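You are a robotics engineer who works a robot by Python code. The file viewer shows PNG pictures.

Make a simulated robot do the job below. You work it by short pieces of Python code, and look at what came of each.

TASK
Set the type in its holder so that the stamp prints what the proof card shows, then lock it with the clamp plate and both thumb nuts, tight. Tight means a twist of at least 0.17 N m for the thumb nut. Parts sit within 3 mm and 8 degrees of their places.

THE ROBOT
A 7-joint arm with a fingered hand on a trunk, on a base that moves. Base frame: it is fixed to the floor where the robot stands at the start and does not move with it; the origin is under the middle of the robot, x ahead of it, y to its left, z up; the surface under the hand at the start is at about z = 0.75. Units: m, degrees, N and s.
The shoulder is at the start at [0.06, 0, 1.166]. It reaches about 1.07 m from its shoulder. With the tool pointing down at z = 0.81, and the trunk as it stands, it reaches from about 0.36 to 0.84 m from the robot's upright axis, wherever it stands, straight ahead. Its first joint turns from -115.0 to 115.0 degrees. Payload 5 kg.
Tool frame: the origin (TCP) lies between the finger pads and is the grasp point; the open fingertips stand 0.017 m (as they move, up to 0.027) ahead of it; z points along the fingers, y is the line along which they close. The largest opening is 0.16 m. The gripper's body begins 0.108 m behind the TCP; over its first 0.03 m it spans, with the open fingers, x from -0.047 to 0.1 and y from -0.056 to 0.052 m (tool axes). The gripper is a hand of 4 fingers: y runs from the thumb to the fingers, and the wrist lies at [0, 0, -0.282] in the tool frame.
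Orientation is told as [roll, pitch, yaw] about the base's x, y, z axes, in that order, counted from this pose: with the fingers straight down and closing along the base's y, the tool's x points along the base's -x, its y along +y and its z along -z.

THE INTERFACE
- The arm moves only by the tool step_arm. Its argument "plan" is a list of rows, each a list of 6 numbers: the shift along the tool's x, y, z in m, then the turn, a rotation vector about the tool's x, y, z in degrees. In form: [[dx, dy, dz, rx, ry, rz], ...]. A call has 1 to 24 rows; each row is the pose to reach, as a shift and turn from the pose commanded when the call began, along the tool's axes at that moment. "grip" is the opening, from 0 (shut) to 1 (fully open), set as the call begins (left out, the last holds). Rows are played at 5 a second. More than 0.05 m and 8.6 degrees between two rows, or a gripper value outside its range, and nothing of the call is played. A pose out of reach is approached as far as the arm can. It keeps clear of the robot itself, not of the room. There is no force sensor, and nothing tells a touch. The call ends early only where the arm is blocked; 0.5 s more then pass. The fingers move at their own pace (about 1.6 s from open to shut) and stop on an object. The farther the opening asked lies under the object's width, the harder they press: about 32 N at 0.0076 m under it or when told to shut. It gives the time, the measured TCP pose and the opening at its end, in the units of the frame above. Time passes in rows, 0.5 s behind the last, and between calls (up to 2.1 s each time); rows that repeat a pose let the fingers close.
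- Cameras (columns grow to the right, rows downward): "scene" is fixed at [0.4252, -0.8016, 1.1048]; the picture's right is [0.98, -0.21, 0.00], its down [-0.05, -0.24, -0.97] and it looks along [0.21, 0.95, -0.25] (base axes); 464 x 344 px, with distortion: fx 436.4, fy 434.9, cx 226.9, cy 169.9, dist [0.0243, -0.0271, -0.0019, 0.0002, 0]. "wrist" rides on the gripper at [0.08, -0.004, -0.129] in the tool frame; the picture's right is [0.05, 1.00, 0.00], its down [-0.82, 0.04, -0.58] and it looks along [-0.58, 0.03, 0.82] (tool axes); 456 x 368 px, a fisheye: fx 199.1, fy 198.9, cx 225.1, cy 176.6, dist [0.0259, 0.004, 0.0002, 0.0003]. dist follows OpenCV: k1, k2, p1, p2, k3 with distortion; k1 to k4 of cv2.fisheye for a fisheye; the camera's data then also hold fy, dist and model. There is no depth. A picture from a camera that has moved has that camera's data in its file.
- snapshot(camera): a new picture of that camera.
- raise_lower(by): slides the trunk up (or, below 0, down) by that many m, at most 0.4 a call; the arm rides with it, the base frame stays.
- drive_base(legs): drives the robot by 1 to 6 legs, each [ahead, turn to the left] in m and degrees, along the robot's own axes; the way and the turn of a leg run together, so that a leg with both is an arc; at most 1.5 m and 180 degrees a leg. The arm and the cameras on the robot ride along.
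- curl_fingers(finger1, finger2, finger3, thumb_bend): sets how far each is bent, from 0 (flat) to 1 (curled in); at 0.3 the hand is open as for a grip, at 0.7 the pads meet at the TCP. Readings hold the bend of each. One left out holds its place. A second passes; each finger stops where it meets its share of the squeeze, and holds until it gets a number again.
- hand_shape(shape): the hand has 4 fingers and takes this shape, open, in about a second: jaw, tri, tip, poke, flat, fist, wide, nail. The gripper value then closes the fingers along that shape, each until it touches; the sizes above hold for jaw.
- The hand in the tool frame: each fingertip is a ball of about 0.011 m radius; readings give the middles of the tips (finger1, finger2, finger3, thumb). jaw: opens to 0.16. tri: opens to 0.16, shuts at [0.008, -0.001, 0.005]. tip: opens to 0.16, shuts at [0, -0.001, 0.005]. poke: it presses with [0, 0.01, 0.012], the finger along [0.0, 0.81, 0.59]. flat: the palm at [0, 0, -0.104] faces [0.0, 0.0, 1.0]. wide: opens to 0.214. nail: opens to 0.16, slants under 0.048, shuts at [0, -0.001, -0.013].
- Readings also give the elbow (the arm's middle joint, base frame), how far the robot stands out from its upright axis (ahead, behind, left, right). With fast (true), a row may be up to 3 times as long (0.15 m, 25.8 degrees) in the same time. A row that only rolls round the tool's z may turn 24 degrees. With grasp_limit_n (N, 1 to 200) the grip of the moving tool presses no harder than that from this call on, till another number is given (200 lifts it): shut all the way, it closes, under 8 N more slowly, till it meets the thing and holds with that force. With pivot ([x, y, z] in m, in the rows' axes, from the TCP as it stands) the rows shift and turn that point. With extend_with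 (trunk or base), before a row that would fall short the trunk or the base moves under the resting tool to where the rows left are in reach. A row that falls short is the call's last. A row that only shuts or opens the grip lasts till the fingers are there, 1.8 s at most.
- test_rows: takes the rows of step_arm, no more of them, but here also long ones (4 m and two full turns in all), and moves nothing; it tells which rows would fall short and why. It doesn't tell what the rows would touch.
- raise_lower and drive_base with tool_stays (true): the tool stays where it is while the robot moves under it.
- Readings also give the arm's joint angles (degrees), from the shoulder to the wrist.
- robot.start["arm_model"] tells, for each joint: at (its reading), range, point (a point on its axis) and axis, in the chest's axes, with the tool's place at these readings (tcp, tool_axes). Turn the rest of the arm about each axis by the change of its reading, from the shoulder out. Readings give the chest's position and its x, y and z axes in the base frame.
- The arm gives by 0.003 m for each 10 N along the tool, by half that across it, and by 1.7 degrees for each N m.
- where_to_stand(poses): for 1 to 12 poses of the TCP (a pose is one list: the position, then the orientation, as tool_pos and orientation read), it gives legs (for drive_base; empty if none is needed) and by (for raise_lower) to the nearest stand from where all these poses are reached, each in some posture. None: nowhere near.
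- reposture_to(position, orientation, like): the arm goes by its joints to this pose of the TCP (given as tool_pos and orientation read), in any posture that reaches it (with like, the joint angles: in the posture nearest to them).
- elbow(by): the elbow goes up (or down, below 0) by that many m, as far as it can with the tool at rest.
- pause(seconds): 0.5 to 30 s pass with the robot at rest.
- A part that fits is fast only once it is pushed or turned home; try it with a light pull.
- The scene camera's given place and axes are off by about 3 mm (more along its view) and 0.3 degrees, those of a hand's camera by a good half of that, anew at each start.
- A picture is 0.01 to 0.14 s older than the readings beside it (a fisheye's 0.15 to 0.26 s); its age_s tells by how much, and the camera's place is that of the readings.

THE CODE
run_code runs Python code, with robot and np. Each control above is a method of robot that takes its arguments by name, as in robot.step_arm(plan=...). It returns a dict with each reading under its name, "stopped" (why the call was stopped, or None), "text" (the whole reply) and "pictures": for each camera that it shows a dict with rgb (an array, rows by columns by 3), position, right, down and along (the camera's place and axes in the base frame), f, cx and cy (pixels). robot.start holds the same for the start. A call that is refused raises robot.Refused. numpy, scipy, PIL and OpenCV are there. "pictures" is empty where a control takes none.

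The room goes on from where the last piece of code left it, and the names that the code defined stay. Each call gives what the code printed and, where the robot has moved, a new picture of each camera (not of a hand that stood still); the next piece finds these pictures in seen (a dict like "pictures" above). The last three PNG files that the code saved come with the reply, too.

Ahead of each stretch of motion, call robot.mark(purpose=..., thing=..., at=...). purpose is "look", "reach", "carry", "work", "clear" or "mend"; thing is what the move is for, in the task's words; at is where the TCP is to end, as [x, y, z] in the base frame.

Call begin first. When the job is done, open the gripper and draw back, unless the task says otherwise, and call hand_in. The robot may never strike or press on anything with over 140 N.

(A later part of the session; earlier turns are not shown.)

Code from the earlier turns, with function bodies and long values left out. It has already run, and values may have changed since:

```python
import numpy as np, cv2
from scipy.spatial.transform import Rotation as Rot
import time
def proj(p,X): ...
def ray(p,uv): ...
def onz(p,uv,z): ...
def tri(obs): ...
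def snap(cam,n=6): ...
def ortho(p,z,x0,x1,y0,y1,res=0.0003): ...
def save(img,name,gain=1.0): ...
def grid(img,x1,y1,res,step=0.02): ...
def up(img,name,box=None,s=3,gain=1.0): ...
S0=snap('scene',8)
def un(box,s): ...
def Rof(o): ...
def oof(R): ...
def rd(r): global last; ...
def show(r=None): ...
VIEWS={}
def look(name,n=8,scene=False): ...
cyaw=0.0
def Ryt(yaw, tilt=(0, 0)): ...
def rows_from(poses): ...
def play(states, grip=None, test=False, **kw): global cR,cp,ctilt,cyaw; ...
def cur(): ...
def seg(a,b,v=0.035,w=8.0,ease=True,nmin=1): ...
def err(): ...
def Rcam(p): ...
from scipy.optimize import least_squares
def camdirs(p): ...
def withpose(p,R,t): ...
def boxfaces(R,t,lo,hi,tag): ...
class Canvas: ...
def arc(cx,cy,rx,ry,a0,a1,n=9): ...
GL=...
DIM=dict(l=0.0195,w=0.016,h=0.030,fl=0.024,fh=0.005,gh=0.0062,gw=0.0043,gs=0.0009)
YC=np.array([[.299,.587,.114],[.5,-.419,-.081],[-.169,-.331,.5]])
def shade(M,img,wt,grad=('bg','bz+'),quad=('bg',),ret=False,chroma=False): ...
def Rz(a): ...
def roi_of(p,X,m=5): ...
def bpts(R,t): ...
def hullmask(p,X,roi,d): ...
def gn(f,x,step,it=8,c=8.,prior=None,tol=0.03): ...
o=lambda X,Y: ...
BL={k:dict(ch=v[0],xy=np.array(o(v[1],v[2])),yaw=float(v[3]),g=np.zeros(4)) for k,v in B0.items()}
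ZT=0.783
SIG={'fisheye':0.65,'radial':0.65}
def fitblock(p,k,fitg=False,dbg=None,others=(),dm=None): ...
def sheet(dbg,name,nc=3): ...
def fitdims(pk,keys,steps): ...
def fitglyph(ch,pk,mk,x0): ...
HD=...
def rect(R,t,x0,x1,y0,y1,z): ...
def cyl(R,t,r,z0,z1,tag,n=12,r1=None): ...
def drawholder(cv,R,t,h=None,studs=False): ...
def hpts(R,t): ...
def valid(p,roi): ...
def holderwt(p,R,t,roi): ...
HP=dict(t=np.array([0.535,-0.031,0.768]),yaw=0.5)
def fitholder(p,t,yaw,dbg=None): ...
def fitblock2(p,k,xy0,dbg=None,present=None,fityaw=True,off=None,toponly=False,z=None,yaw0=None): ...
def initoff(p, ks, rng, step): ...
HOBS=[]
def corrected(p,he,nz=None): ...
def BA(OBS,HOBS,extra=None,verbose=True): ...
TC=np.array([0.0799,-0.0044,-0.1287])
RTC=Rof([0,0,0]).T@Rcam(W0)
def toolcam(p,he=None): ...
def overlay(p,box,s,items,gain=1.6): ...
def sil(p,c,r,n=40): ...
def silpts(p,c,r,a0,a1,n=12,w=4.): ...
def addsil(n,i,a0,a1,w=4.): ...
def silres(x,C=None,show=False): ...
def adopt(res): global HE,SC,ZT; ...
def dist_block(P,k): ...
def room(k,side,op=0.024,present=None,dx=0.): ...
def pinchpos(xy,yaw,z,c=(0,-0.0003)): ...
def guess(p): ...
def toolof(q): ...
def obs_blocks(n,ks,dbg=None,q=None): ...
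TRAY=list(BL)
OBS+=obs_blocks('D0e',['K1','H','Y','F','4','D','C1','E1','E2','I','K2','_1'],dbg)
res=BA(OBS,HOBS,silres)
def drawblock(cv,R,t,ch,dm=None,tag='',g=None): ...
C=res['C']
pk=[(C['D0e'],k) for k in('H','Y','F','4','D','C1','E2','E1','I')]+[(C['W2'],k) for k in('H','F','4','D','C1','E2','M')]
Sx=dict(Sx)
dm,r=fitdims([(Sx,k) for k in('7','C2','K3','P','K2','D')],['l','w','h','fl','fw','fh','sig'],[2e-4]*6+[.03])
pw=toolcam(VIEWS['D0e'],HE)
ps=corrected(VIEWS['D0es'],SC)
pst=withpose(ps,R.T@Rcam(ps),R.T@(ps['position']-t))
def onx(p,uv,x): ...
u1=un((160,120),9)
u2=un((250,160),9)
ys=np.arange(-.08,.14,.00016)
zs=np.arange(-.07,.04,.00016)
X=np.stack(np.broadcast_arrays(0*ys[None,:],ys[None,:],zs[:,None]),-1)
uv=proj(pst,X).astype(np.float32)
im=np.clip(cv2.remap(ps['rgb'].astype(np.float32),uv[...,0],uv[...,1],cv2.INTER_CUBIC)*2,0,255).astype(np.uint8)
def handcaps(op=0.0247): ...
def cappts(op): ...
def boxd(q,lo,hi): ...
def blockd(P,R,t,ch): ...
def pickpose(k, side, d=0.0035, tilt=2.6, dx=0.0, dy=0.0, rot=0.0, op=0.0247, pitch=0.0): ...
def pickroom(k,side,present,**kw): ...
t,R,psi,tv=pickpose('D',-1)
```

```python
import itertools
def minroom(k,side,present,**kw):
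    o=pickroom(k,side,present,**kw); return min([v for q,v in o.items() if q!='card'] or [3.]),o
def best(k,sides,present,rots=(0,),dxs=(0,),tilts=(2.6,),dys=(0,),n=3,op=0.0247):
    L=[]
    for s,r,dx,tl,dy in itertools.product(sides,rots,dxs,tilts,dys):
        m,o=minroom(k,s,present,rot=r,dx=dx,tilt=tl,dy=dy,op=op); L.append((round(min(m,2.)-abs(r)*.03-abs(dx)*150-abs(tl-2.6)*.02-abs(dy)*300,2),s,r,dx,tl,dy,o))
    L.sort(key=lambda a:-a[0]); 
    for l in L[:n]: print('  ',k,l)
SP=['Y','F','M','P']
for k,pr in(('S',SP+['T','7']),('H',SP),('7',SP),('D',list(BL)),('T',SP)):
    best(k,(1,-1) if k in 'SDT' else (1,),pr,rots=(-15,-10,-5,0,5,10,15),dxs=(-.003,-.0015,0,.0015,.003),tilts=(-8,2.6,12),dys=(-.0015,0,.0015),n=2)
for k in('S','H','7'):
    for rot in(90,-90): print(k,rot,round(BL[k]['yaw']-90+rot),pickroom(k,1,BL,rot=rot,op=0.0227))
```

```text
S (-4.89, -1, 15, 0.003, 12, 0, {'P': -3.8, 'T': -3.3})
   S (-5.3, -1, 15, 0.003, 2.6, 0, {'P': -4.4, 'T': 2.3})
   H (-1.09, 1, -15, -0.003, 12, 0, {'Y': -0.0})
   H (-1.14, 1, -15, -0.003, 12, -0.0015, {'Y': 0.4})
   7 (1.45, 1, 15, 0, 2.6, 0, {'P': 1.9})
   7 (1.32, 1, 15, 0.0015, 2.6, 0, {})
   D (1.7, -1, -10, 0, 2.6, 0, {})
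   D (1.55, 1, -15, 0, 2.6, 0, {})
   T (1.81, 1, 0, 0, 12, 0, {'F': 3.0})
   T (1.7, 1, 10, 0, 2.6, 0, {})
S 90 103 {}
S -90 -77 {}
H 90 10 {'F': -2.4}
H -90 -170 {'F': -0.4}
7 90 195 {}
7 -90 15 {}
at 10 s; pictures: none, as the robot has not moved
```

```python
OFF=np.array([-0.0005,-0.0012,0.0])
def near(psi,ref): return psi-360*round((psi-ref)/360)
kwS=dict(rot=-90,d=0.004)
t,R,psi,tv=pickpose('S',1,**kwS); psi=near(psi,-90); print(t,psi,tv,pickroom('S',1,BL,**kwS))
tgt=np.r_[t+[0,0,0.028]-OFF,psi,tv]
st=seg(cur(),tgt,v=0.03,w=7); st=np.vstack([st,st[-1]])
robot.mark(purpose='reach',thing='type block S',at=[float(v) for v in t])
play(st); show(); print(err())
p=look('S0',scene=True)
up(p['rgb'],'w.png',(130,40,330,220),6,1.4)
```

```text
[ 0.64542494 -0.2029119   0.78566194] -77.00420409694533 [ 0.58468685 -2.53340508] {}
{'t': 11.9, 'stopped': None, 'tool_pos': [0.6466, -0.2015, 0.8143], 'orientation': [2.8, -0.2, -77.1], 'opening': 0.0249, 'bend': [0.02, 0.64, 0.02, 0.64], 'fingertips': [[0.0304, 0.1228, -0.0132], [0.0002, 0.0226, 0.006], [-0.0303, 0.1231, -0.0131], [0.0003, -0.0241, 0.0041]], 'joint angles': [17.3, 46.3, -5.7, 101.1, 1.7, 35.8, -52.6]}
(array([0.68, 0.21, 0.64]), array([-0.15, -0.24, -0.1 ]))
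at 12 s; pictures: scene, wrist, w.png
```

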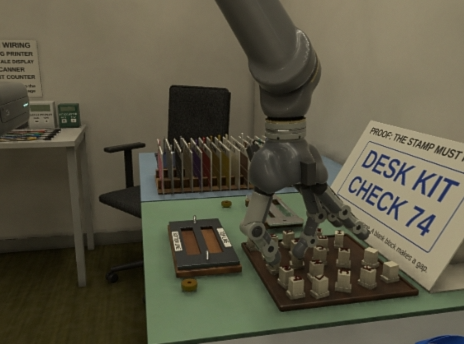

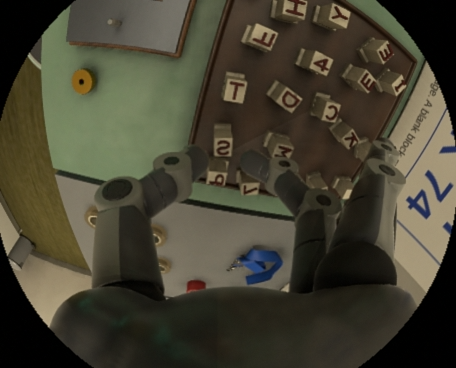

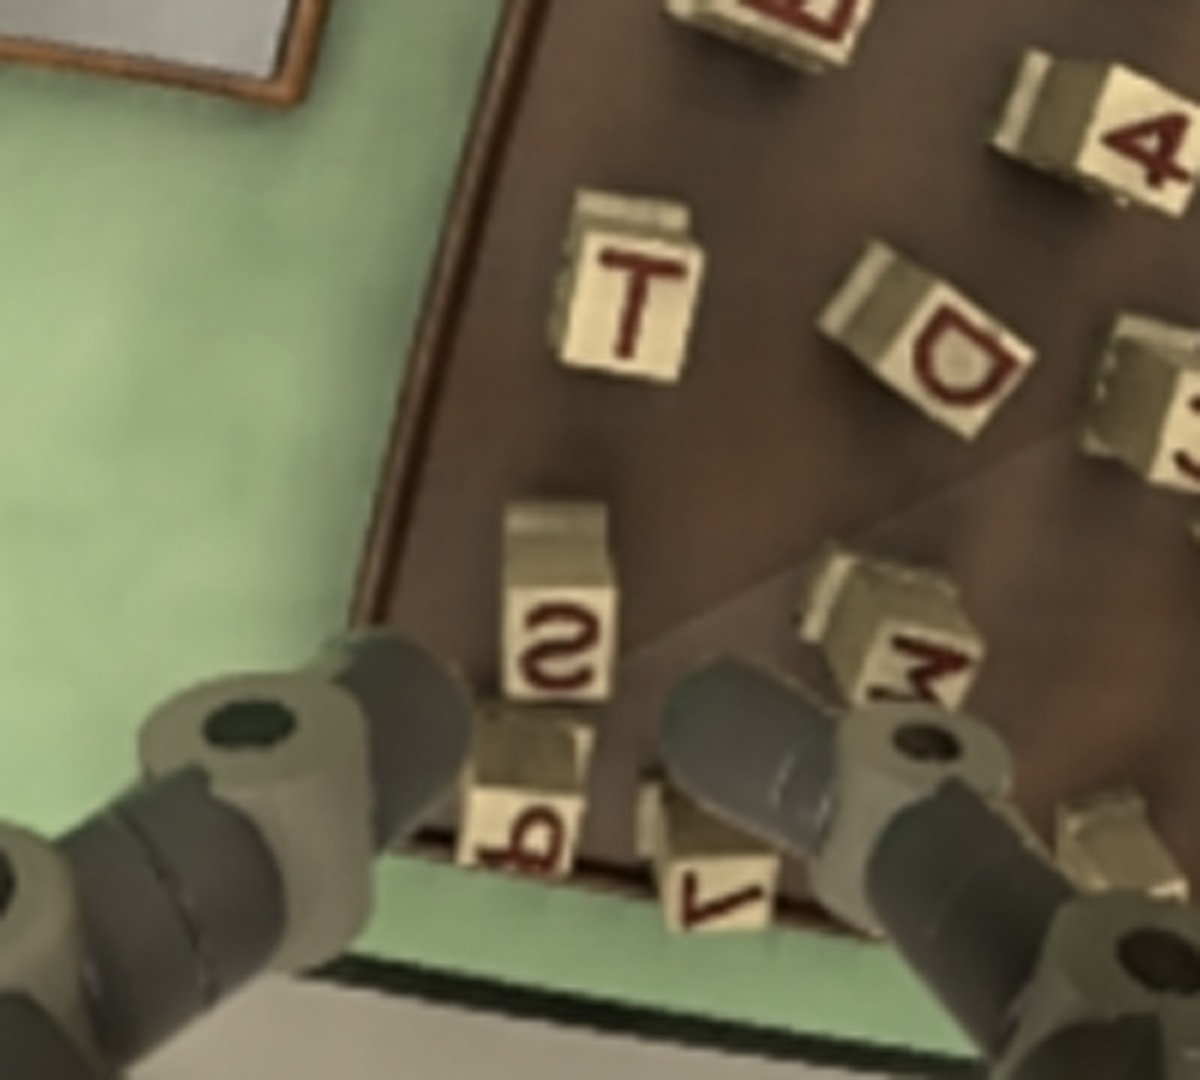

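```python
def guess(p):
    rr=p['read']; t=np.array(rr['tool_pos']); R=p['cmd'][1]
    return corrected(withpose(p,R@RTC,t+R@TC),HE)
dbg=[]
OBS+=obs_blocks('S0',['S','T','F','4','D','C1','E2','E1','K2'],dbg)
res=BA(OBS,HOBS,silres); adopt(res); C=res['C']
for n in('W2','D0e','S0'):
    t,R=toolof(C[n]); print(n,t,np.round((t-VIEWS[n]['cmd'][0])*1e3,2),np.round((t-VIEWS[n]['read']['tool_pos'])*1e3,2),np.round(Rot.from_matrix(R@VIEWS[n]['cmd'][1].T).as_rotvec(degrees=True),2))
x,rms,sd=fitblock2(C['S0'],'S',BL['S']['xy'].copy(),dbg=dbg); print(x,BL['S']['xy'],sd)
BL['S']['yaw']=x[2]
fitglyph('S',[(C['S0'],'S'),(C['W2'],'S')],lambda x:[arc(x[5],(1+x[0])/2,x[1],(1-x[0])/2,x[3]*100,270)+arc(x[6],(x[0]-1)/2,x[2],(1+x[0])/2,90,x[4]*100)],[0.0,.9,.9,.4,-1.4,0,0])
def blockview(q,R,t,s=0.00006,half=0.012):
    g=np.arange(half,-half,-s); X=np.stack(np.broadcast_arrays(g[:,None],g[None,:],0.0015),-1)@R.T+t; uv=proj(q,X).astype(np.float32)
    return cv2.remap(q['rgb'].astype(np.float32),uv[...,0],uv[...,1],cv2.INTER_CUBIC)
a=blockview(C['S0'],Rz(x[2]),np.r_[x[:2],ZT]); b=blockview(C['W2'],Rz(x[2]),np.r_[x[:2],ZT])
save(np.vstack([np.hstack([a,a[::-1,::-1]]),np.hstack([b,b[::-1,::-1]])]),'o.png',1.4); sheet(dbg,'d.png')
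```

```text
S [1.1 1. ] -0.3 5.0 | T [1.3 1.1] -0.3 4.3 | F [1.4 1.2] -0.6 5.9 | 4 [1.4 1.1] -0.5 5.7 | D [1.3 1.1] -0.1 5.9 | C1 [1.4 1.1] 0.1 5.2 | E2 [1.4 1.1] -0.7 5.7 | E1 [1.4 1.1] -0.5 6.7 | K2 [1.1 1.1] -0.6 8.7 | 
rms 0.5792990125437033
he [ 0.81 -0.51  0.44] [-0.37  0.1   0.15] sd [0.28 0.28 0.29] [0.08 0.08 0.08]
scene [-4.77 -0.67  2.72] [ 0.11  0.   -0.02]
ZT 0.784653519240816 0.0003459474893018994 holder [ 0.53570871 -0.02745355  0.76964283 -0.77906623] [0.00036945 0.00049192 0.00045351 0.1241208 ]
D0e [-0.26  0.4  -0.08] [0.02 0.   0.02]
S0 [ 0.77 -0.86 -0.05] [-0.05 -0.04  0.08]
W0 [-0.37  0.67  0.81] [ 0.06 -0.01  0.  ]
W1 [0.03 0.53 0.55] [ 0.07 -0.02  0.02]
W2 [ 0.13 -0.81 -0.74] [-0.01  0.01 -0.07]
W2 [ 0.71322981 -0.1758846   0.85452063] [-1.77 -0.88 -0.48] [-0.57  0.32  0.92] [ 0.1  -0.09 -0.08]
D0e [ 0.68754916 -0.14542256  0.81695727] [-0.22 -0.89  0.26] [-0.35  0.38 -0.44] [ 0.09 -0.12 -0.07]
S0 [ 0.6451133  -0.20222948  0.81415177] [-0.81 -0.52  0.49] [-1.49 -0.73 -0.15] [-0.09 -0.1  -0.02]
[  0.64555545  -0.2025633  103.63728836] [ 0.64559963 -0.20258092] [0.00000838 0.00000803 0.05265273]
S [ 0.    1.04  1.01  0.32 -1.51  0.02 -0.  ] 5.842727466118859
at 12 s; pictures: o.png, d.png
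```

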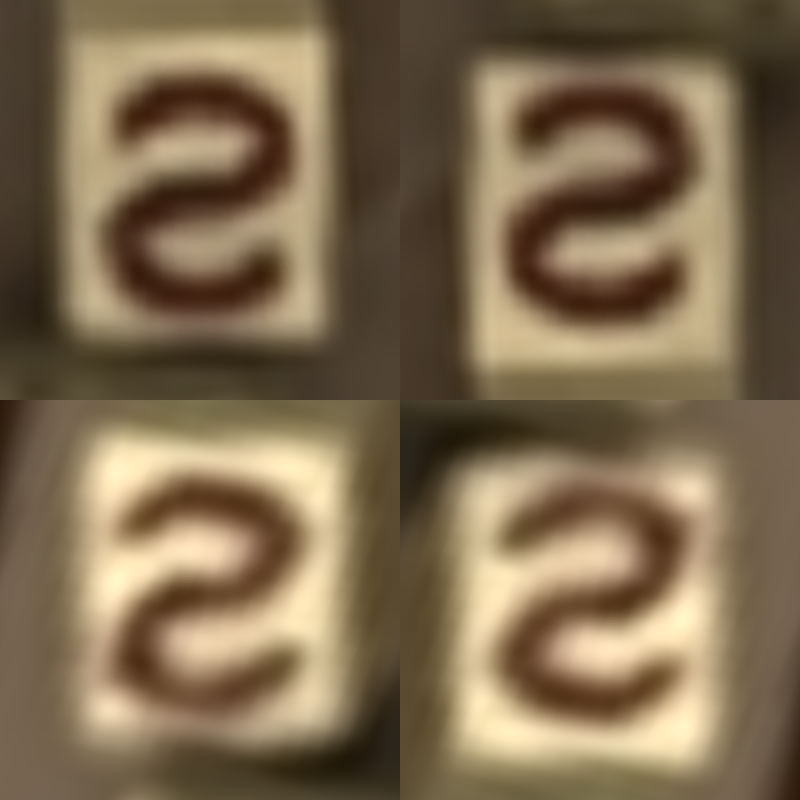

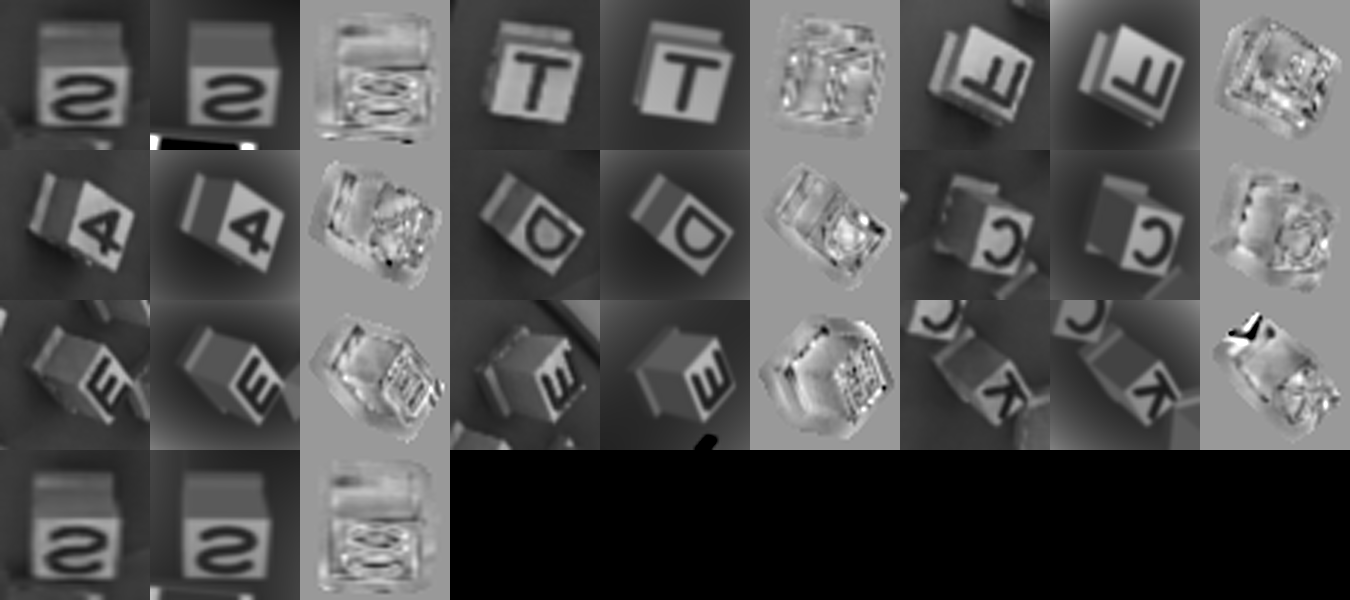

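```python
def offof(n,q): 
    t,R=toolof(q); return t-VIEWS[n]['cmd'][0]
OFF=offof('S0',C['S0'])
t,R,psi,tv=pickpose('S',1,**kwS); psi=near(psi,cyaw)
tgt=np.r_[t-OFF,psi,tv]
def down(a,b,fr=(.35,.7,.92,1.)): 
    a=np.array(a,float);b=np.array(b,float); S=[]
    for f in fr:
        s=a+(b-a)*min(1,f/.6); s[2]=a[2]+(b[2]-a[2])*f; S.append(s)
    return np.array(S)
play(down(cur(),tgt)); show()
p=look('S1')
play(cur(),grip=0,grasp_limit_n=10); show()
p=look('S2',scene=True)
save(np.hstack([cv2.resize(VIEWS[n]['rgb'][110:220,170:280],None,fx=6,fy=6,interpolation=cv2.INTER_CUBIC) for n in('S1','S2')]),'w.png',1.6)
```

```text
{'t': 13.0, 'stopped': None, 'tool_pos': [0.6467, -0.2025, 0.7843], 'orientation': [2.6, 0.0, -76.6], 'opening': 0.0249, 'bend': [0.02, 0.64, 0.02, 0.64], 'fingertips': [[0.0304, 0.1228, -0.0132], [0.0002, 0.0226, 0.006], [-0.0303, 0.1231, -0.0131], [0.0003, -0.0241, 0.0041]], 'joint angles': [18.0, 49.9, -4.9, 99.8, 2.5, 33.2, -52.5]}
{'t': 14.1, 'stopped': None, 'tool_pos': [0.6466, -0.2024, 0.7847], 'orientation': [2.7, 0.0, -76.5], 'opening': 0.0123, 'bend': [0.04, 0.68, 0.04, 0.66], 'fingertips': [[0.0301, 0.1212, -0.0119], [-0.0001, 0.015, 0.0063], [-0.0295, 0.1207, -0.0122], [0.0, -0.0199, 0.0045]], 'joint angles': [18.0, 49.8, -4.9, 99.9, 2.5, 33.1, -52.5]}
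at 14 s; pictures: scene, wrist, w.png
```

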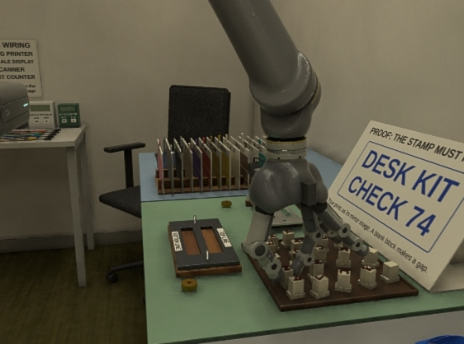

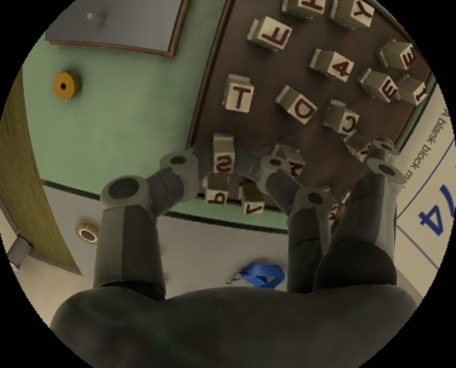

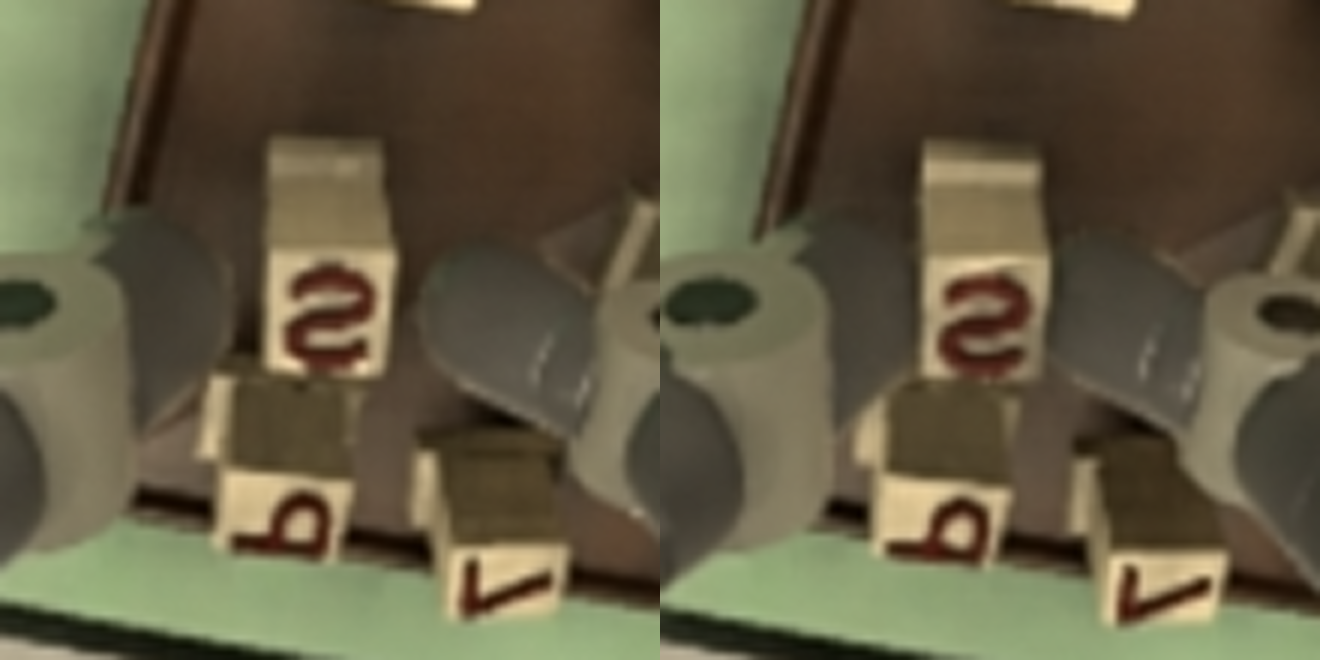

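```python
def drawhand(cv,Rt,tt,ft):
    for i,r,al,L,sg in((1,.010,49,.0264,1),(3,.012,31,.0244,-1)):
        c=np.array(ft[i]); d=np.array([0,sg*np.sin(np.radians(al)),-np.cos(np.radians(al))])
        cv.paint([(np.max([cv.ball(Rt@(c+d*s)+tt,r) for s in np.linspace(0,L,8)],0),'fing%d'%i)])
def drawheld(cv,R,t,ch,Rt,tt,ft,tag=''):
    dm=DIM; l,w,h,fl,fh,fw=dm['l']/2,dm['w']/2,dm['h'],dm['fl']/2,dm['fh'],dm['fw']/2
    sol=cv.solid; state={'n':0}
    def hook(faces):
        sol(faces); state['n']+=1
        if state['n']==1: 
            if not hasattr(cv,'handcov'): drawhand(cv,Rt,tt,ft)
            else:
                for c,lb in cv.handcov: cv.paint([(c,lb)])
    cv.solid=hook; drawblock(cv,R,t,ch,tag=tag); cv.solid=sol
def fitheld(n,ch,R0_,t0_,dbg=None,back=None,prior=(.002,.002,.0005,4,4,5),q=None):
    # block pose in the tool frame; back(cv) draws what lies behind (tool frame)
    p=toolcam(VIEWS[n],HE); ft=VIEWS[n]['read']['fingertips']; X=bpts(R0_,t0_); roi=roi_of(p,X,7)
    img=p['rgb'][roi[1]:roi[3],roi[0]:roi[2]]; wt=hullmask(p,X,roi,3).astype(float)
    c0=Canvas(p,roi); drawhand(c0,np.eye(3),np.zeros(3),ft); hc=[(c0.L[l],l) for l in('fing1','fing3')]
    base=Canvas(p,roi)
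    if back: back(base)
    def pose(x): return Rot.from_rotvec(x[3:],degrees=True).as_matrix()@R0_,t0_+x[:3]
    def M(x):
        cv=Canvas(p,roi); cv.L={k:v.copy() for k,v in base.L.items() if k=='bg' or v.max()>0}; cv.handcov=hc; drawheld(cv,*pose(x),ch,None,None,ft); return cv.maps(SIG['fisheye'])
    gr=('bg','bz+','fing1','fing3','bx+','bx-','by+','by-')
    x,r,sd=gn(lambda x:shade(M(x),img,wt,grad=gr),np.zeros(6),[1.5e-4]*3+[.5]*3,prior=25/np.array(prior),it=12)
    if dbg is not None:
        m,rs=shade(M(x),img,wt,ret=True,grad=gr); dbg.append(np.hstack([cv2.resize(a.astype(np.float32),(300,400),interpolation=cv2.INTER_CUBIC) for a in(img@YC[0],m,128+rs*4)]))
    R,t=pose(x); print('held',n,'t',np.round(t*1e3,2),'d',np.round(x[:3]*1e3,2),np.round(x[3:],2),'rms %.1f'%np.sqrt((r**2).sum()/wt.sum()))
    return R,t
def trayback(Rt,tt,skip=()):
    def f(cv):
        cw=cv.t
        ks=[k for k in TRAY if k not in skip and np.linalg.norm(BL[k]['xy']-tt[:2])<0.09]
        ks.sort(key=lambda q:-np.linalg.norm(Rt.T@(np.r_[BL[q]['xy'],ZT]-tt)-cw))
        for k in ks: drawblock(cv,Rt.T@Rz(BL[k]['yaw']),Rt.T@(np.r_[BL[k]['xy'],ZT]-tt),BL[k]['ch'],tag=k)
    return f
def locate(n,ks,verbose=True):
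    q=guess(VIEWS[n]); q=withpose(q,Rcam(q),q['position']-np.array(VIEWS[n]['read']['tool_pos'])+VIEWS[n]['cmd'][0]+OFF)
    ob=[]
    for k in ks:
        x,rms,sd=fitblock2(q,k,BL[k]['xy'].copy(),present=TRAY,fityaw=False); ob.append((k,proj(q,np.r_[x[:2],ZT]),0.15*max(1,rms/6)))
    X=np.array([np.r_[BL[k]['xy'],ZT] for k,_,_ in ob]); U=np.array([o[1] for o in ob]); s=np.array([o[2] for o in ob])[:,None]
    def cam(x): return withpose(q,Rot.from_rotvec(x[3:],degrees=True).as_matrix()@Rcam(q),q['position']+x[:3])
    sol=least_squares(lambda x:np.r_[((proj(cam(x),X)-U)/s).ravel(),x[:3]/.001,x[3:]/.12],np.zeros(6),x_scale=[1e-3]*3+[.1]*3,loss='soft_l1',f_scale=2)
    q=cam(sol.x); t,R=toolof(q); VIEWS[n]['tool']=(t,R)
    if verbose: print(n,'tool-cmd',np.round((t-VIEWS[n]['cmd'][0])*1e3,2),np.round(Rot.from_matrix(R@VIEWS[n]['cmd'][1].T).as_rotvec(degrees=True),2),'px',np.round(np.abs(proj(q,X)-U).max(1),2))
    return q,t,R
dbg=[]
for n in('S1','S2'):
    q,tt,Rt=locate(n,['T','F','4','D','E2','E1'])
    Rb,tb=fitheld(n,'S',Rt.T@Rz(BL['S']['yaw']),Rt.T@(np.r_[BL['S']['xy'],ZT]-tt),dbg,trayback(Rt,tt,['S']))
sheet(dbg,'d.png',1)
```

```text
S1 tool-cmd [-0.42 -1.68  0.95] [-0.03 -0.05 -0.25] px [0.06 0.03 0.04 0.03 0.03 0.12]
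held S1 t [1.3  0.32 1.39] d [ 0.07  0.07 -0.06] [0.72 0.25 0.98] rms 6.1
S2 tool-cmd [-0.2  -1.16  0.15] [-0.01 -0.06 -0.2 ] px [0.08 0.07 0.04 0.01 0.04 0.11]
held S2 t [ 0.78 -0.29  0.57] d [ 0.01 -0.24 -0.06] [0.96 0.31 1.32] rms 5.7
at 14 s; pictures: d.png
```

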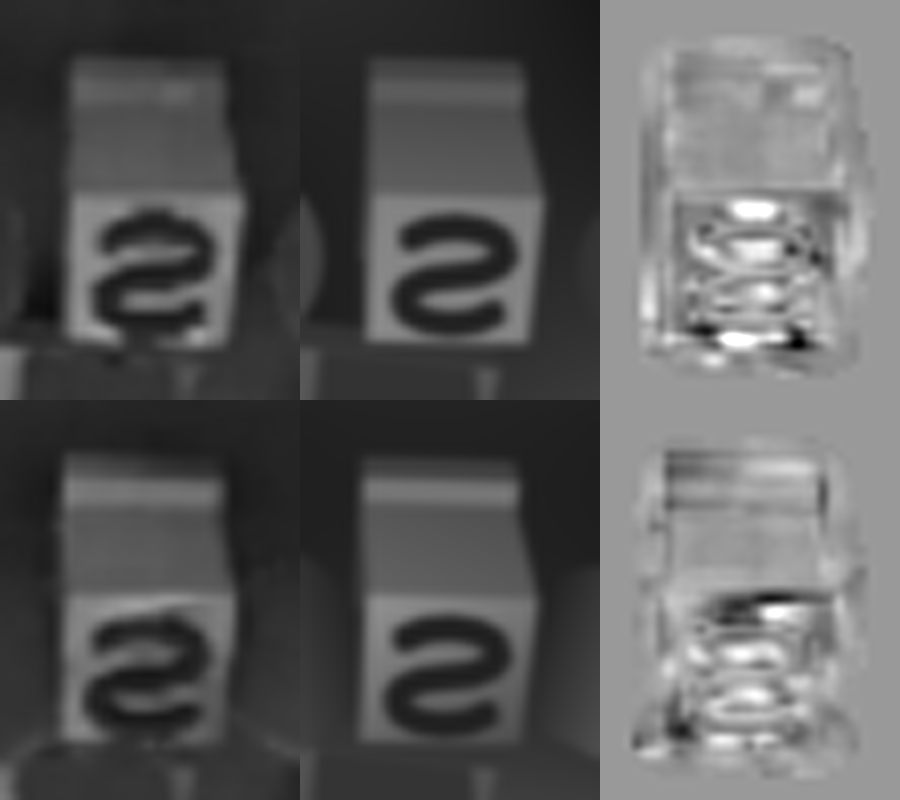

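```python
def stateof(t,R,ref):
    # split R into tilt(base x,y) * yaw
    z=-R[:,2]; ax=np.cross([0,0,1.],z); s=np.linalg.norm(ax); tv=ax/max(s,1e-12)*np.degrees(np.arcsin(s))
    Ry=Rot.from_rotvec(-tv,degrees=True).as_matrix()@R; yaw=oof(Ry)[2]
    return np.r_[t,near(yaw,ref),tv[:2]]
def HR(): return Rz(HP['yaw'])
def slotpose(row,y,h,flip=False,tilt=0.,dx=0.):
    # block pose (top centre); foot centre h above the slot floor; tilt>0 leans the top toward -x of the holder
    R=HR()@Rot.from_euler('y',-tilt,degrees=True).as_matrix()@Rz(180 if flip else 0)
    foot=HP['t']+HR()@[row*HD['pitch']/2+dx,y,-HD['d']+h]
    return R,foot+R[:,2]*DIM['h']
def toolfor(Rw,tw,Rb,tb,ref):
    R=Rw@Rb.T; return stateof(tw-R@tb,R,ref)
def arcpath(a,b,ztop,zup,zdn,v=0.04,w=8.2,hold=1):
    # up from a until zup, over at ztop, down to b from zdn; corners are blended
    a=np.array(a,float);b=np.array(b,float); rows=[]
    def zz(s,z): s=s.copy(); s[2]=z; return s
    d=zup-a[2]
    if d>0.002:
        n=max(1,int(round(d/0.0125))); fr=(np.arange(1,n+1)/n)**1.3
        rows+=[zz(a,a[2]+d*f) for f in fr]
    z0=max(zup,a[2]); z1=max(zdn,b[2])
    mid=seg(zz(a,0),zz(b,0),v=v,w=w,nmin=2); n=len(mid); u=np.arange(1,n+1)/n
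    lin=z0+(z1-z0)*u; k=np.minimum(1,np.minimum(u,1-u)*n/2.); k=np.sin(k*np.pi/2)
    mid[:,2]=lin+np.maximum(0,ztop-lin)*k; rows+=list(mid)
    d=z1-b[2]
    if d>0.0005:
        n=max(2,int(round(d/0.011))); fr=1-(1-np.arange(1,n+1)/n)**1.5
        rows+=[zz(b,z1-d*f) for f in fr]
    return np.array(rows+[b]*hold)
# in-hand pose: blend with the known upright stance on the tray
Rb=Rt.T@Rz(103.0); tb=tb.copy(); tb[1]=-0.0012
HELD=dict(k='S',R=Rb,t=tb); TRAY.remove('S')
Rw,tw=slotpose(1,-0.0225,0.010,flip=True)
tgt=toolfor(Rw,tw,Rb,tb,0); tgt[:3]-=np.array([-0.0004,-0.0009,0.0003]); print(tgt)
st=arcpath(cur(),tgt,0.833,0.820,0.822); print(np.round(st,3)); print(play(st,test=True)['text'][:100])
robot.mark(purpose='carry',thing='type block S',at=[float(tgt[0]),float(tgt[1]),float(tgt[2]-0.010)])
play(st); show(); print(err())
p=look('S3',scene=True)
up(p['rgb'],'w.png',(110,60,340,230),6,1.4)
up(VIEWS['S3s']['rgb'],'s.png',(160,190,270,285),10,1.8)
```

```text
[ 0.55658448 -0.04815575  0.80196667 -0.34455102  2.65623838 -0.03719178]
[[  0.646  -0.202   0.793 -76.363   0.613  -2.527]
 [  0.646  -0.202   0.806 -76.363   0.613  -2.527]
 [  0.646  -0.202   0.82  -76.363   0.613  -2.527]
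 [  0.643  -0.197   0.829 -73.854   0.68   -2.445]
 [  0.637  -0.187   0.833 -68.761   0.817  -2.278]
 [  0.628  -0.171   0.833 -61.159   1.022  -2.029]
 [  0.619  -0.156   0.833 -53.557   1.226  -1.78 ]
 [  0.61   -0.141   0.833 -45.955   1.43   -1.531]
 [  0.601  -0.125   0.833 -38.354   1.635  -1.282]
 [  0.592  -0.11    0.833 -30.752   1.839  -1.033]
 [  0.583  -0.094   0.833 -23.15    2.043  -0.784]
 [  0.574  -0.079   0.833 -15.548   2.248  -0.535]
 [  0.566  -0.064   0.833  -7.946   2.452  -0.286]
 [  0.56   -0.053   0.83   -2.853   2.589  -0.119]
 [  0.557  -0.048   0.822  -0.345   2.656  -0.037]
 [  0.557  -0.048   0.809  -0.345   2.656  -0.037]
 [  0.557  -0.048   0.802  -0.345   2.656  -0.037]
 [  0.557  -0.048   0.802  -0.345   2.656  -0.037]]
every row is in reach
fingertips at the last pose, as now bent (base frame): [[0.528, 0.072, 0.819],
{'t': 17.9, 'stopped': None, 'tool_pos': [0.5567, -0.0493, 0.8013], 'orientation': [2.5, 0.0, -0.4], 'opening': 0.0123, 'bend': [0.26, 0.68, 0.27, 0.66], 'fingertips': [[0.0302, 0.0944, 0.0044], [-0.0001, 0.015, 0.0063], [-0.0298, 0.095, 0.0044], [0.0006, -0.0189, 0.004]], 'joint angles': [17.6, 39.6, 10.7, 121.8, -18.3, 23.0, -92.8]}
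(array([ 0.12, -1.14, -0.67]), array([-0.16,  0.02, -0.05]))
at 18 s; pictures: scene, wrist, w.png, s.png
```

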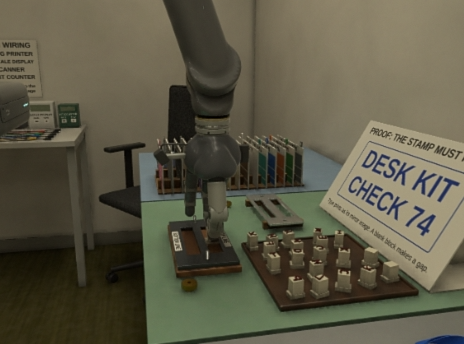

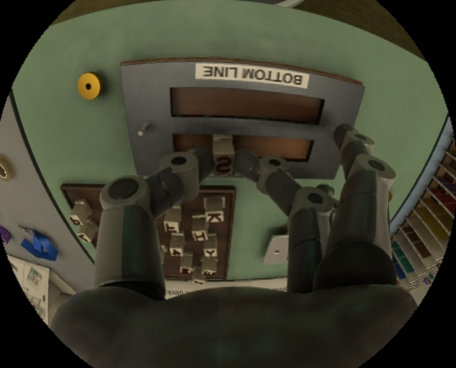

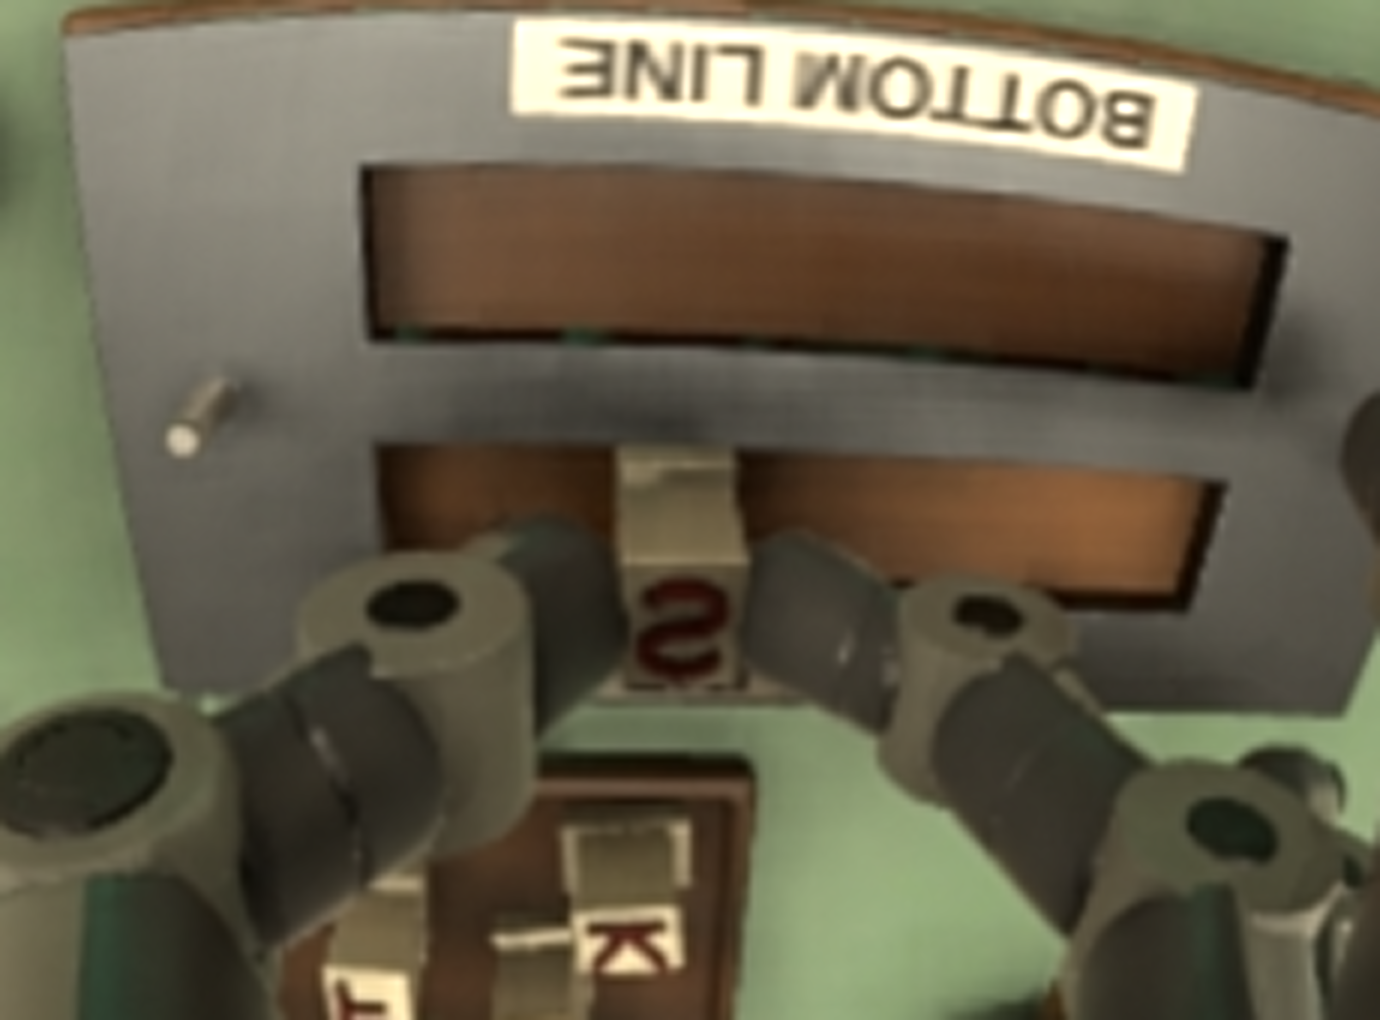

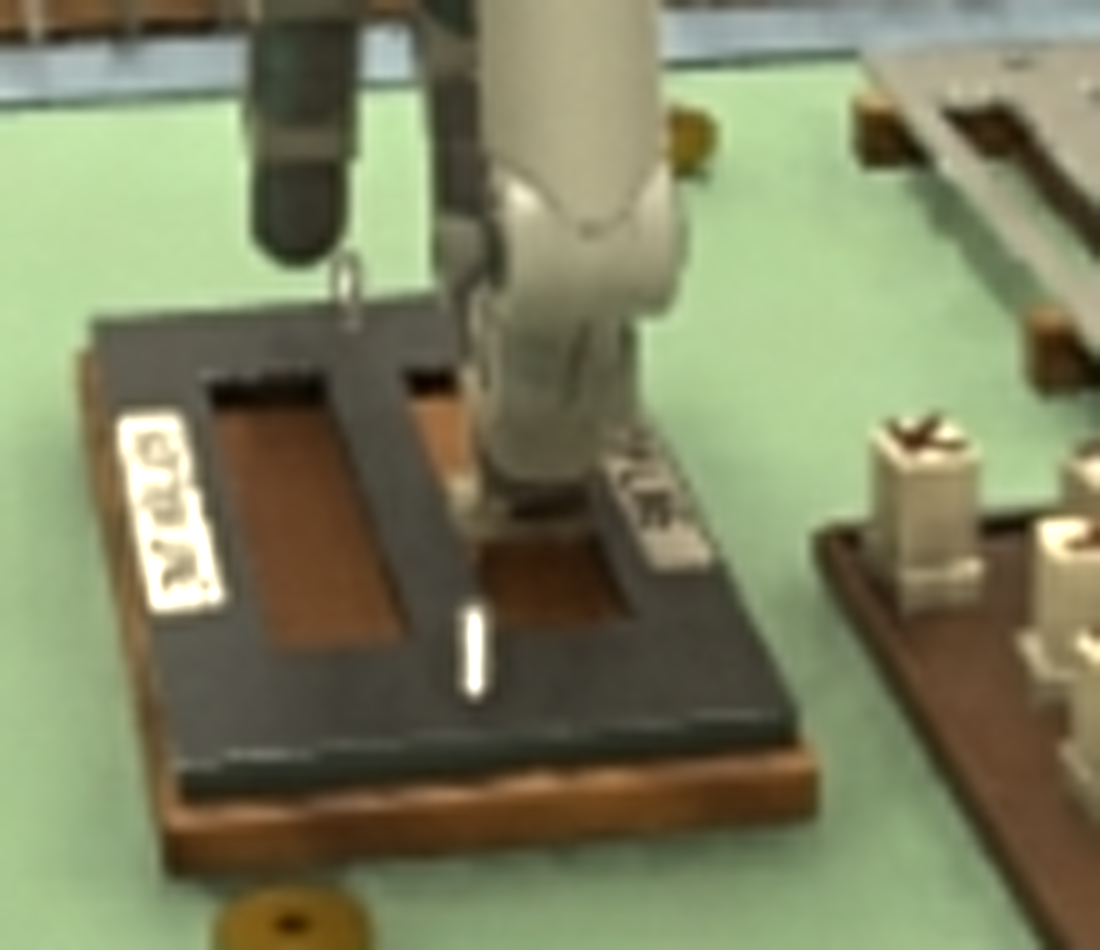

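```python
def handmask(n,held=None):
    p=toolcam(VIEWS[n],HE); ft=np.array(VIEWS[n]['read']['fingertips']); m=np.zeros(p['rgb'].shape[:2],np.uint8)
    def cap(a,ra,b,rb):
        uv=proj(p,np.vstack([sil(p,np.array(a,float),ra,16),sil(p,np.array(b,float),rb,16)])); cv2.fillConvexPoly(m,cv2.convexHull(np.round(uv).astype(np.int32)),1)
    f,th=ft[1],ft[3]
    ch=[(f,.0135),(f+[0,.0195,-.0175],.018),((0,.054,-.050),.020),((0,.03,-.104),.022)]
    ch2=[(th,.0155),(th+[0,-.0125,-.021],.020),((0,-.058,-.052),.023),((0,-.03,-.104),.026)]
    chs=[ch,ch2]
    for i in(0,2):
        c=ft[i]; chs+=[[(c,.017),((c[0],c[1]*.55+.037,c[2]*.5-.026),.024),((c[0],.072,-.06),.024),((c[0],.03,-.104),.024)]]
    for c in chs:
        for a,b in zip(c[:-1],c[1:]): cap(*a,*b)
    m[275:]=1
    if held is not None:
        uv=proj(p,bpts(*held)); mm=np.zeros_like(m); cv2.fillConvexPoly(mm,cv2.convexHull(np.round(uv).astype(np.int32)),1); m|=cv2.dilate(mm,np.ones((9,9),np.uint8))
    return m
PLACED={}   # name -> dict(row,y,x,yaw) in the holder frame
def placedpose(k):
    b=PLACED[k]; return HR()@Rz(b['yaw']),HP['t']+HR()@[b['x'],b['y'],DIM['h']-HD['d']]
def holderpre(n,q,held=None):
    R,t=HR(),HP['t']; roi=roi_of(q,hpts(R,t),6); img=q['rgb'][roi[1]:roi[3],roi[0]:roi[2]]; wt=hullmask(q,hpts(R,t),roi,3)*valid(q,roi)
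    for sg in(1,-1):
        wt*=1-hullmask(q,np.vstack([rect(R,t,sg*.046-.0052,sg*.046+.0052,y,y+.01,0) for y in(-.042,.032)]),roi,0) if False else 1
        for y in np.arange(-.042,.041,.012): wt*=1-hullmask(q,rect(R,t,sg*.046-.005,sg*.046+.005,y,y+.012,0),roi,0)
        wt*=1-hullmask(q,np.vstack([rect(R,t,-.003,.003,sg*.089-.003,sg*.089+.003,z) for z in(0,.019)]),roi,3)
    if q['model']=='fisheye' and n not in('W0','W1','W2'): wt*=1-handmask(n,held)[roi[1]:roi[3],roi[0]:roi[2]]
    for k in PLACED: wt*=1-hullmask(q,bpts(*placedpose(k)),roi,3)
    for k in TRAY: wt*=1-hullmask(q,bpts(Rz(BL[k]['yaw']),np.r_[BL[k]['xy'],ZT]),roi,2)
    return roi,img,wt
# edge-based holder fit (fast): sample model edges, find the strongest colour step near each
def hedges(h):
    E=[]
    def add(a,b,tag): E.append((np.array(a,float),np.array(b,float),tag))
    def box(x0,x1,y0,y1,z,tag):
        add((x0,y0,z),(x0,y1,z),tag+'x0');add((x1,y0,z),(x1,y1,z),tag+'x1');add((x0,y0,z),(x1,y0,z),tag+'y0');add((x0,y1,z),(x1,y1,z),tag+'y1')
    box(-h['W']/2,h['W']/2,-h['L']/2,h['L']/2,0,'fr')
    for sg in(1,-1):
        box(sg*h['pitch']/2-h['sw']/2,sg*h['pitch']/2+h['sw']/2,-h['sl']/2,h['sl']/2,0,'sl%d'%sg)
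        box(sg*h['lx']-h['lw']/2,sg*h['lx']+h['lw']/2,-h['ll']/2,h['ll']/2,0.0002,'lab%d'%sg)
    return E
def camx(q,x): return withpose(q,Rot.from_rotvec(x[3:6],degrees=True).as_matrix()@Rcam(q),q['position']+x[:3])
def cmdcam(n):
    t,R=VIEWS[n]['cmd']; return corrected(withpose(VIEWS[n],R@RTC,t+OFF+R@TC),HE)
def fitholdercam(n,q,held=None,keys=(),dbg=None,it=6,prior=(.0015,.0015,.001,.15,.15,.3)):
    roi,img,wt=holderpre(n,q,held)
    def M(x,s=None):
        h=dict(HD); h.update(zip(keys,x[6:])); cv=Canvas(camx(q,x),roi); drawholder(cv,HR(),HP['t'],h); return cv.maps(s or SIG['fisheye'])
    # weight only pixels near model edges, shading is fitted in tiles
    x=np.r_[np.zeros(6),[HD[k] for k in keys]]
    for rnd in range(2):
        m=M(x,1.6 if rnd==0 else 1.2); edge=(1-np.max(list(m.values()),0))>0.03; w=wt*edge
        T=24; H,W=w.shape; tiles=[(slice(i,i+T),slice(j,j+T)) for i in range(0,H,T) for j in range(0,W,T) if w[i:i+T,j:j+T].sum()>12]
        def f(x,ret=False):
            m=M(x); out=[]; full=np.zeros(w.shape)
            for s in tiles:
                mm={l:v[s] for l,v in m.items() if (v[s]*w[s]).sum()>.05}; r=shade(mm,img[s],w[s],grad=(),quad=(),chroma=True).reshape(-1,3); out.append(r[w[s].ravel()>0].ravel())
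                if ret: full[s]=r[:,0].reshape(w[s].shape)
            return full if ret else np.concatenate(out)
        x0=x.copy(); pr=np.r_[25/np.array(prior),np.zeros(len(keys))]
        x,r,sd=gn(lambda y:np.r_[f(y),(y*pr)[:6]*.2,],x,np.r_[[1.5e-4]*3,[.05]*3,[2e-4]*len(keys)],it=it,c=8,tol=.1) if False else gn(f,x,np.r_[[1.5e-4]*3,[.05]*3,[2e-4]*len(keys)],it=it,c=8,tol=.1,prior=pr)
    if dbg is not None: dbg.append(np.vstack([cv2.resize(a.astype(np.float32),None,fx=4,fy=4,interpolation=cv2.INTER_CUBIC) for a in((img@YC[0])*(.6+.4*w),128+f(x,True)*5)]))
    print('holder',n,np.round(x[:3]*1e3,2),np.round(x[3:6],2),{k:round(float(v)*1e3,2) for k,v in zip(keys,x[6:])},'rms %.1f'%np.sqrt((r**2).mean()))
    return camx(q,x),dict(zip(keys,x[6:]))
t0=time.time(); dbg=[]
q,hd=fitholdercam('S3',cmdcam('S3'),(HELD['R'],HELD['t']),keys=('L','W','sl','sw','pitch','d','bL','bW','ll','lw','lx'),dbg=dbg,it=4,prior=(.0015,.0015,.0002,.1,.1,.3))
save(dbg[0],'d.png'); print(time.time()-t0)
```

```text
holder S3 [ 0.26 -0.29 -0.1 ] [-0.07  0.7  -0.06] {'L': 214.91, 'W': 106.51, 'sl': 132.35, 'sw': 25.73, 'pitch': 40.45, 'd': 8.22, 'bL': 221.27, 'bW': 112.3, 'll': 91.82, 'lw': 12.81, 'lx': 46.04} rms 3.1
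32.20317101478577
at 18 s; pictures: d.png
```

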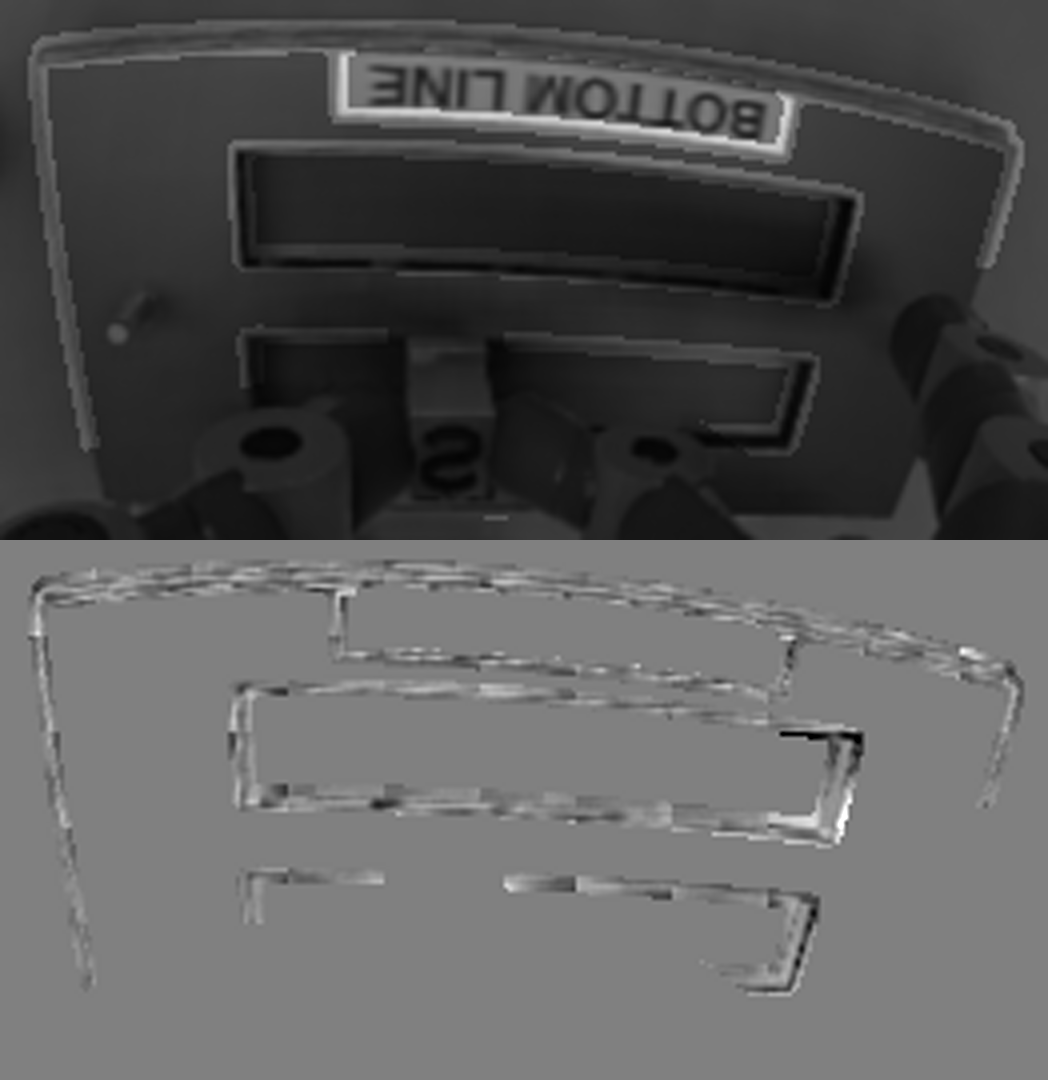

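```python
def hortho(q,z=0.,res=0.00018,xr=(-.062,.062),yr=(-.118,.118),gain=2.2,edges=True):
    xs=np.arange(xr[1],xr[0],-res); ys=np.arange(yr[1],yr[0],-res)
    X=np.stack(np.broadcast_arrays(xs[:,None],ys[None,:],z),-1)@HR().T+HP['t']; uv=proj(q,X).astype(np.float32)
    im=np.clip(cv2.remap(q['rgb'].astype(np.float32),uv[...,0],uv[...,1],cv2.INTER_CUBIC)*gain,0,255).astype(np.uint8)
    if edges:
        for a,b,tag in hedges(HD):
            for s in np.linspace(0,1,max(3,int(np.linalg.norm(b-a)/.004))):
                P=a+(b-a)*s; cv2.circle(im,(int(round((yr[1]-P[1])/res)),int(round((xr[1]-P[0])/res))),1,(0,255,255),-1)
    return im
save(np.vstack([hortho(cmdcam('S3')),hortho(corrected(VIEWS['S3s'],SC))]),'o.png')
```

```text
at 18 s; pictures: o.png
```

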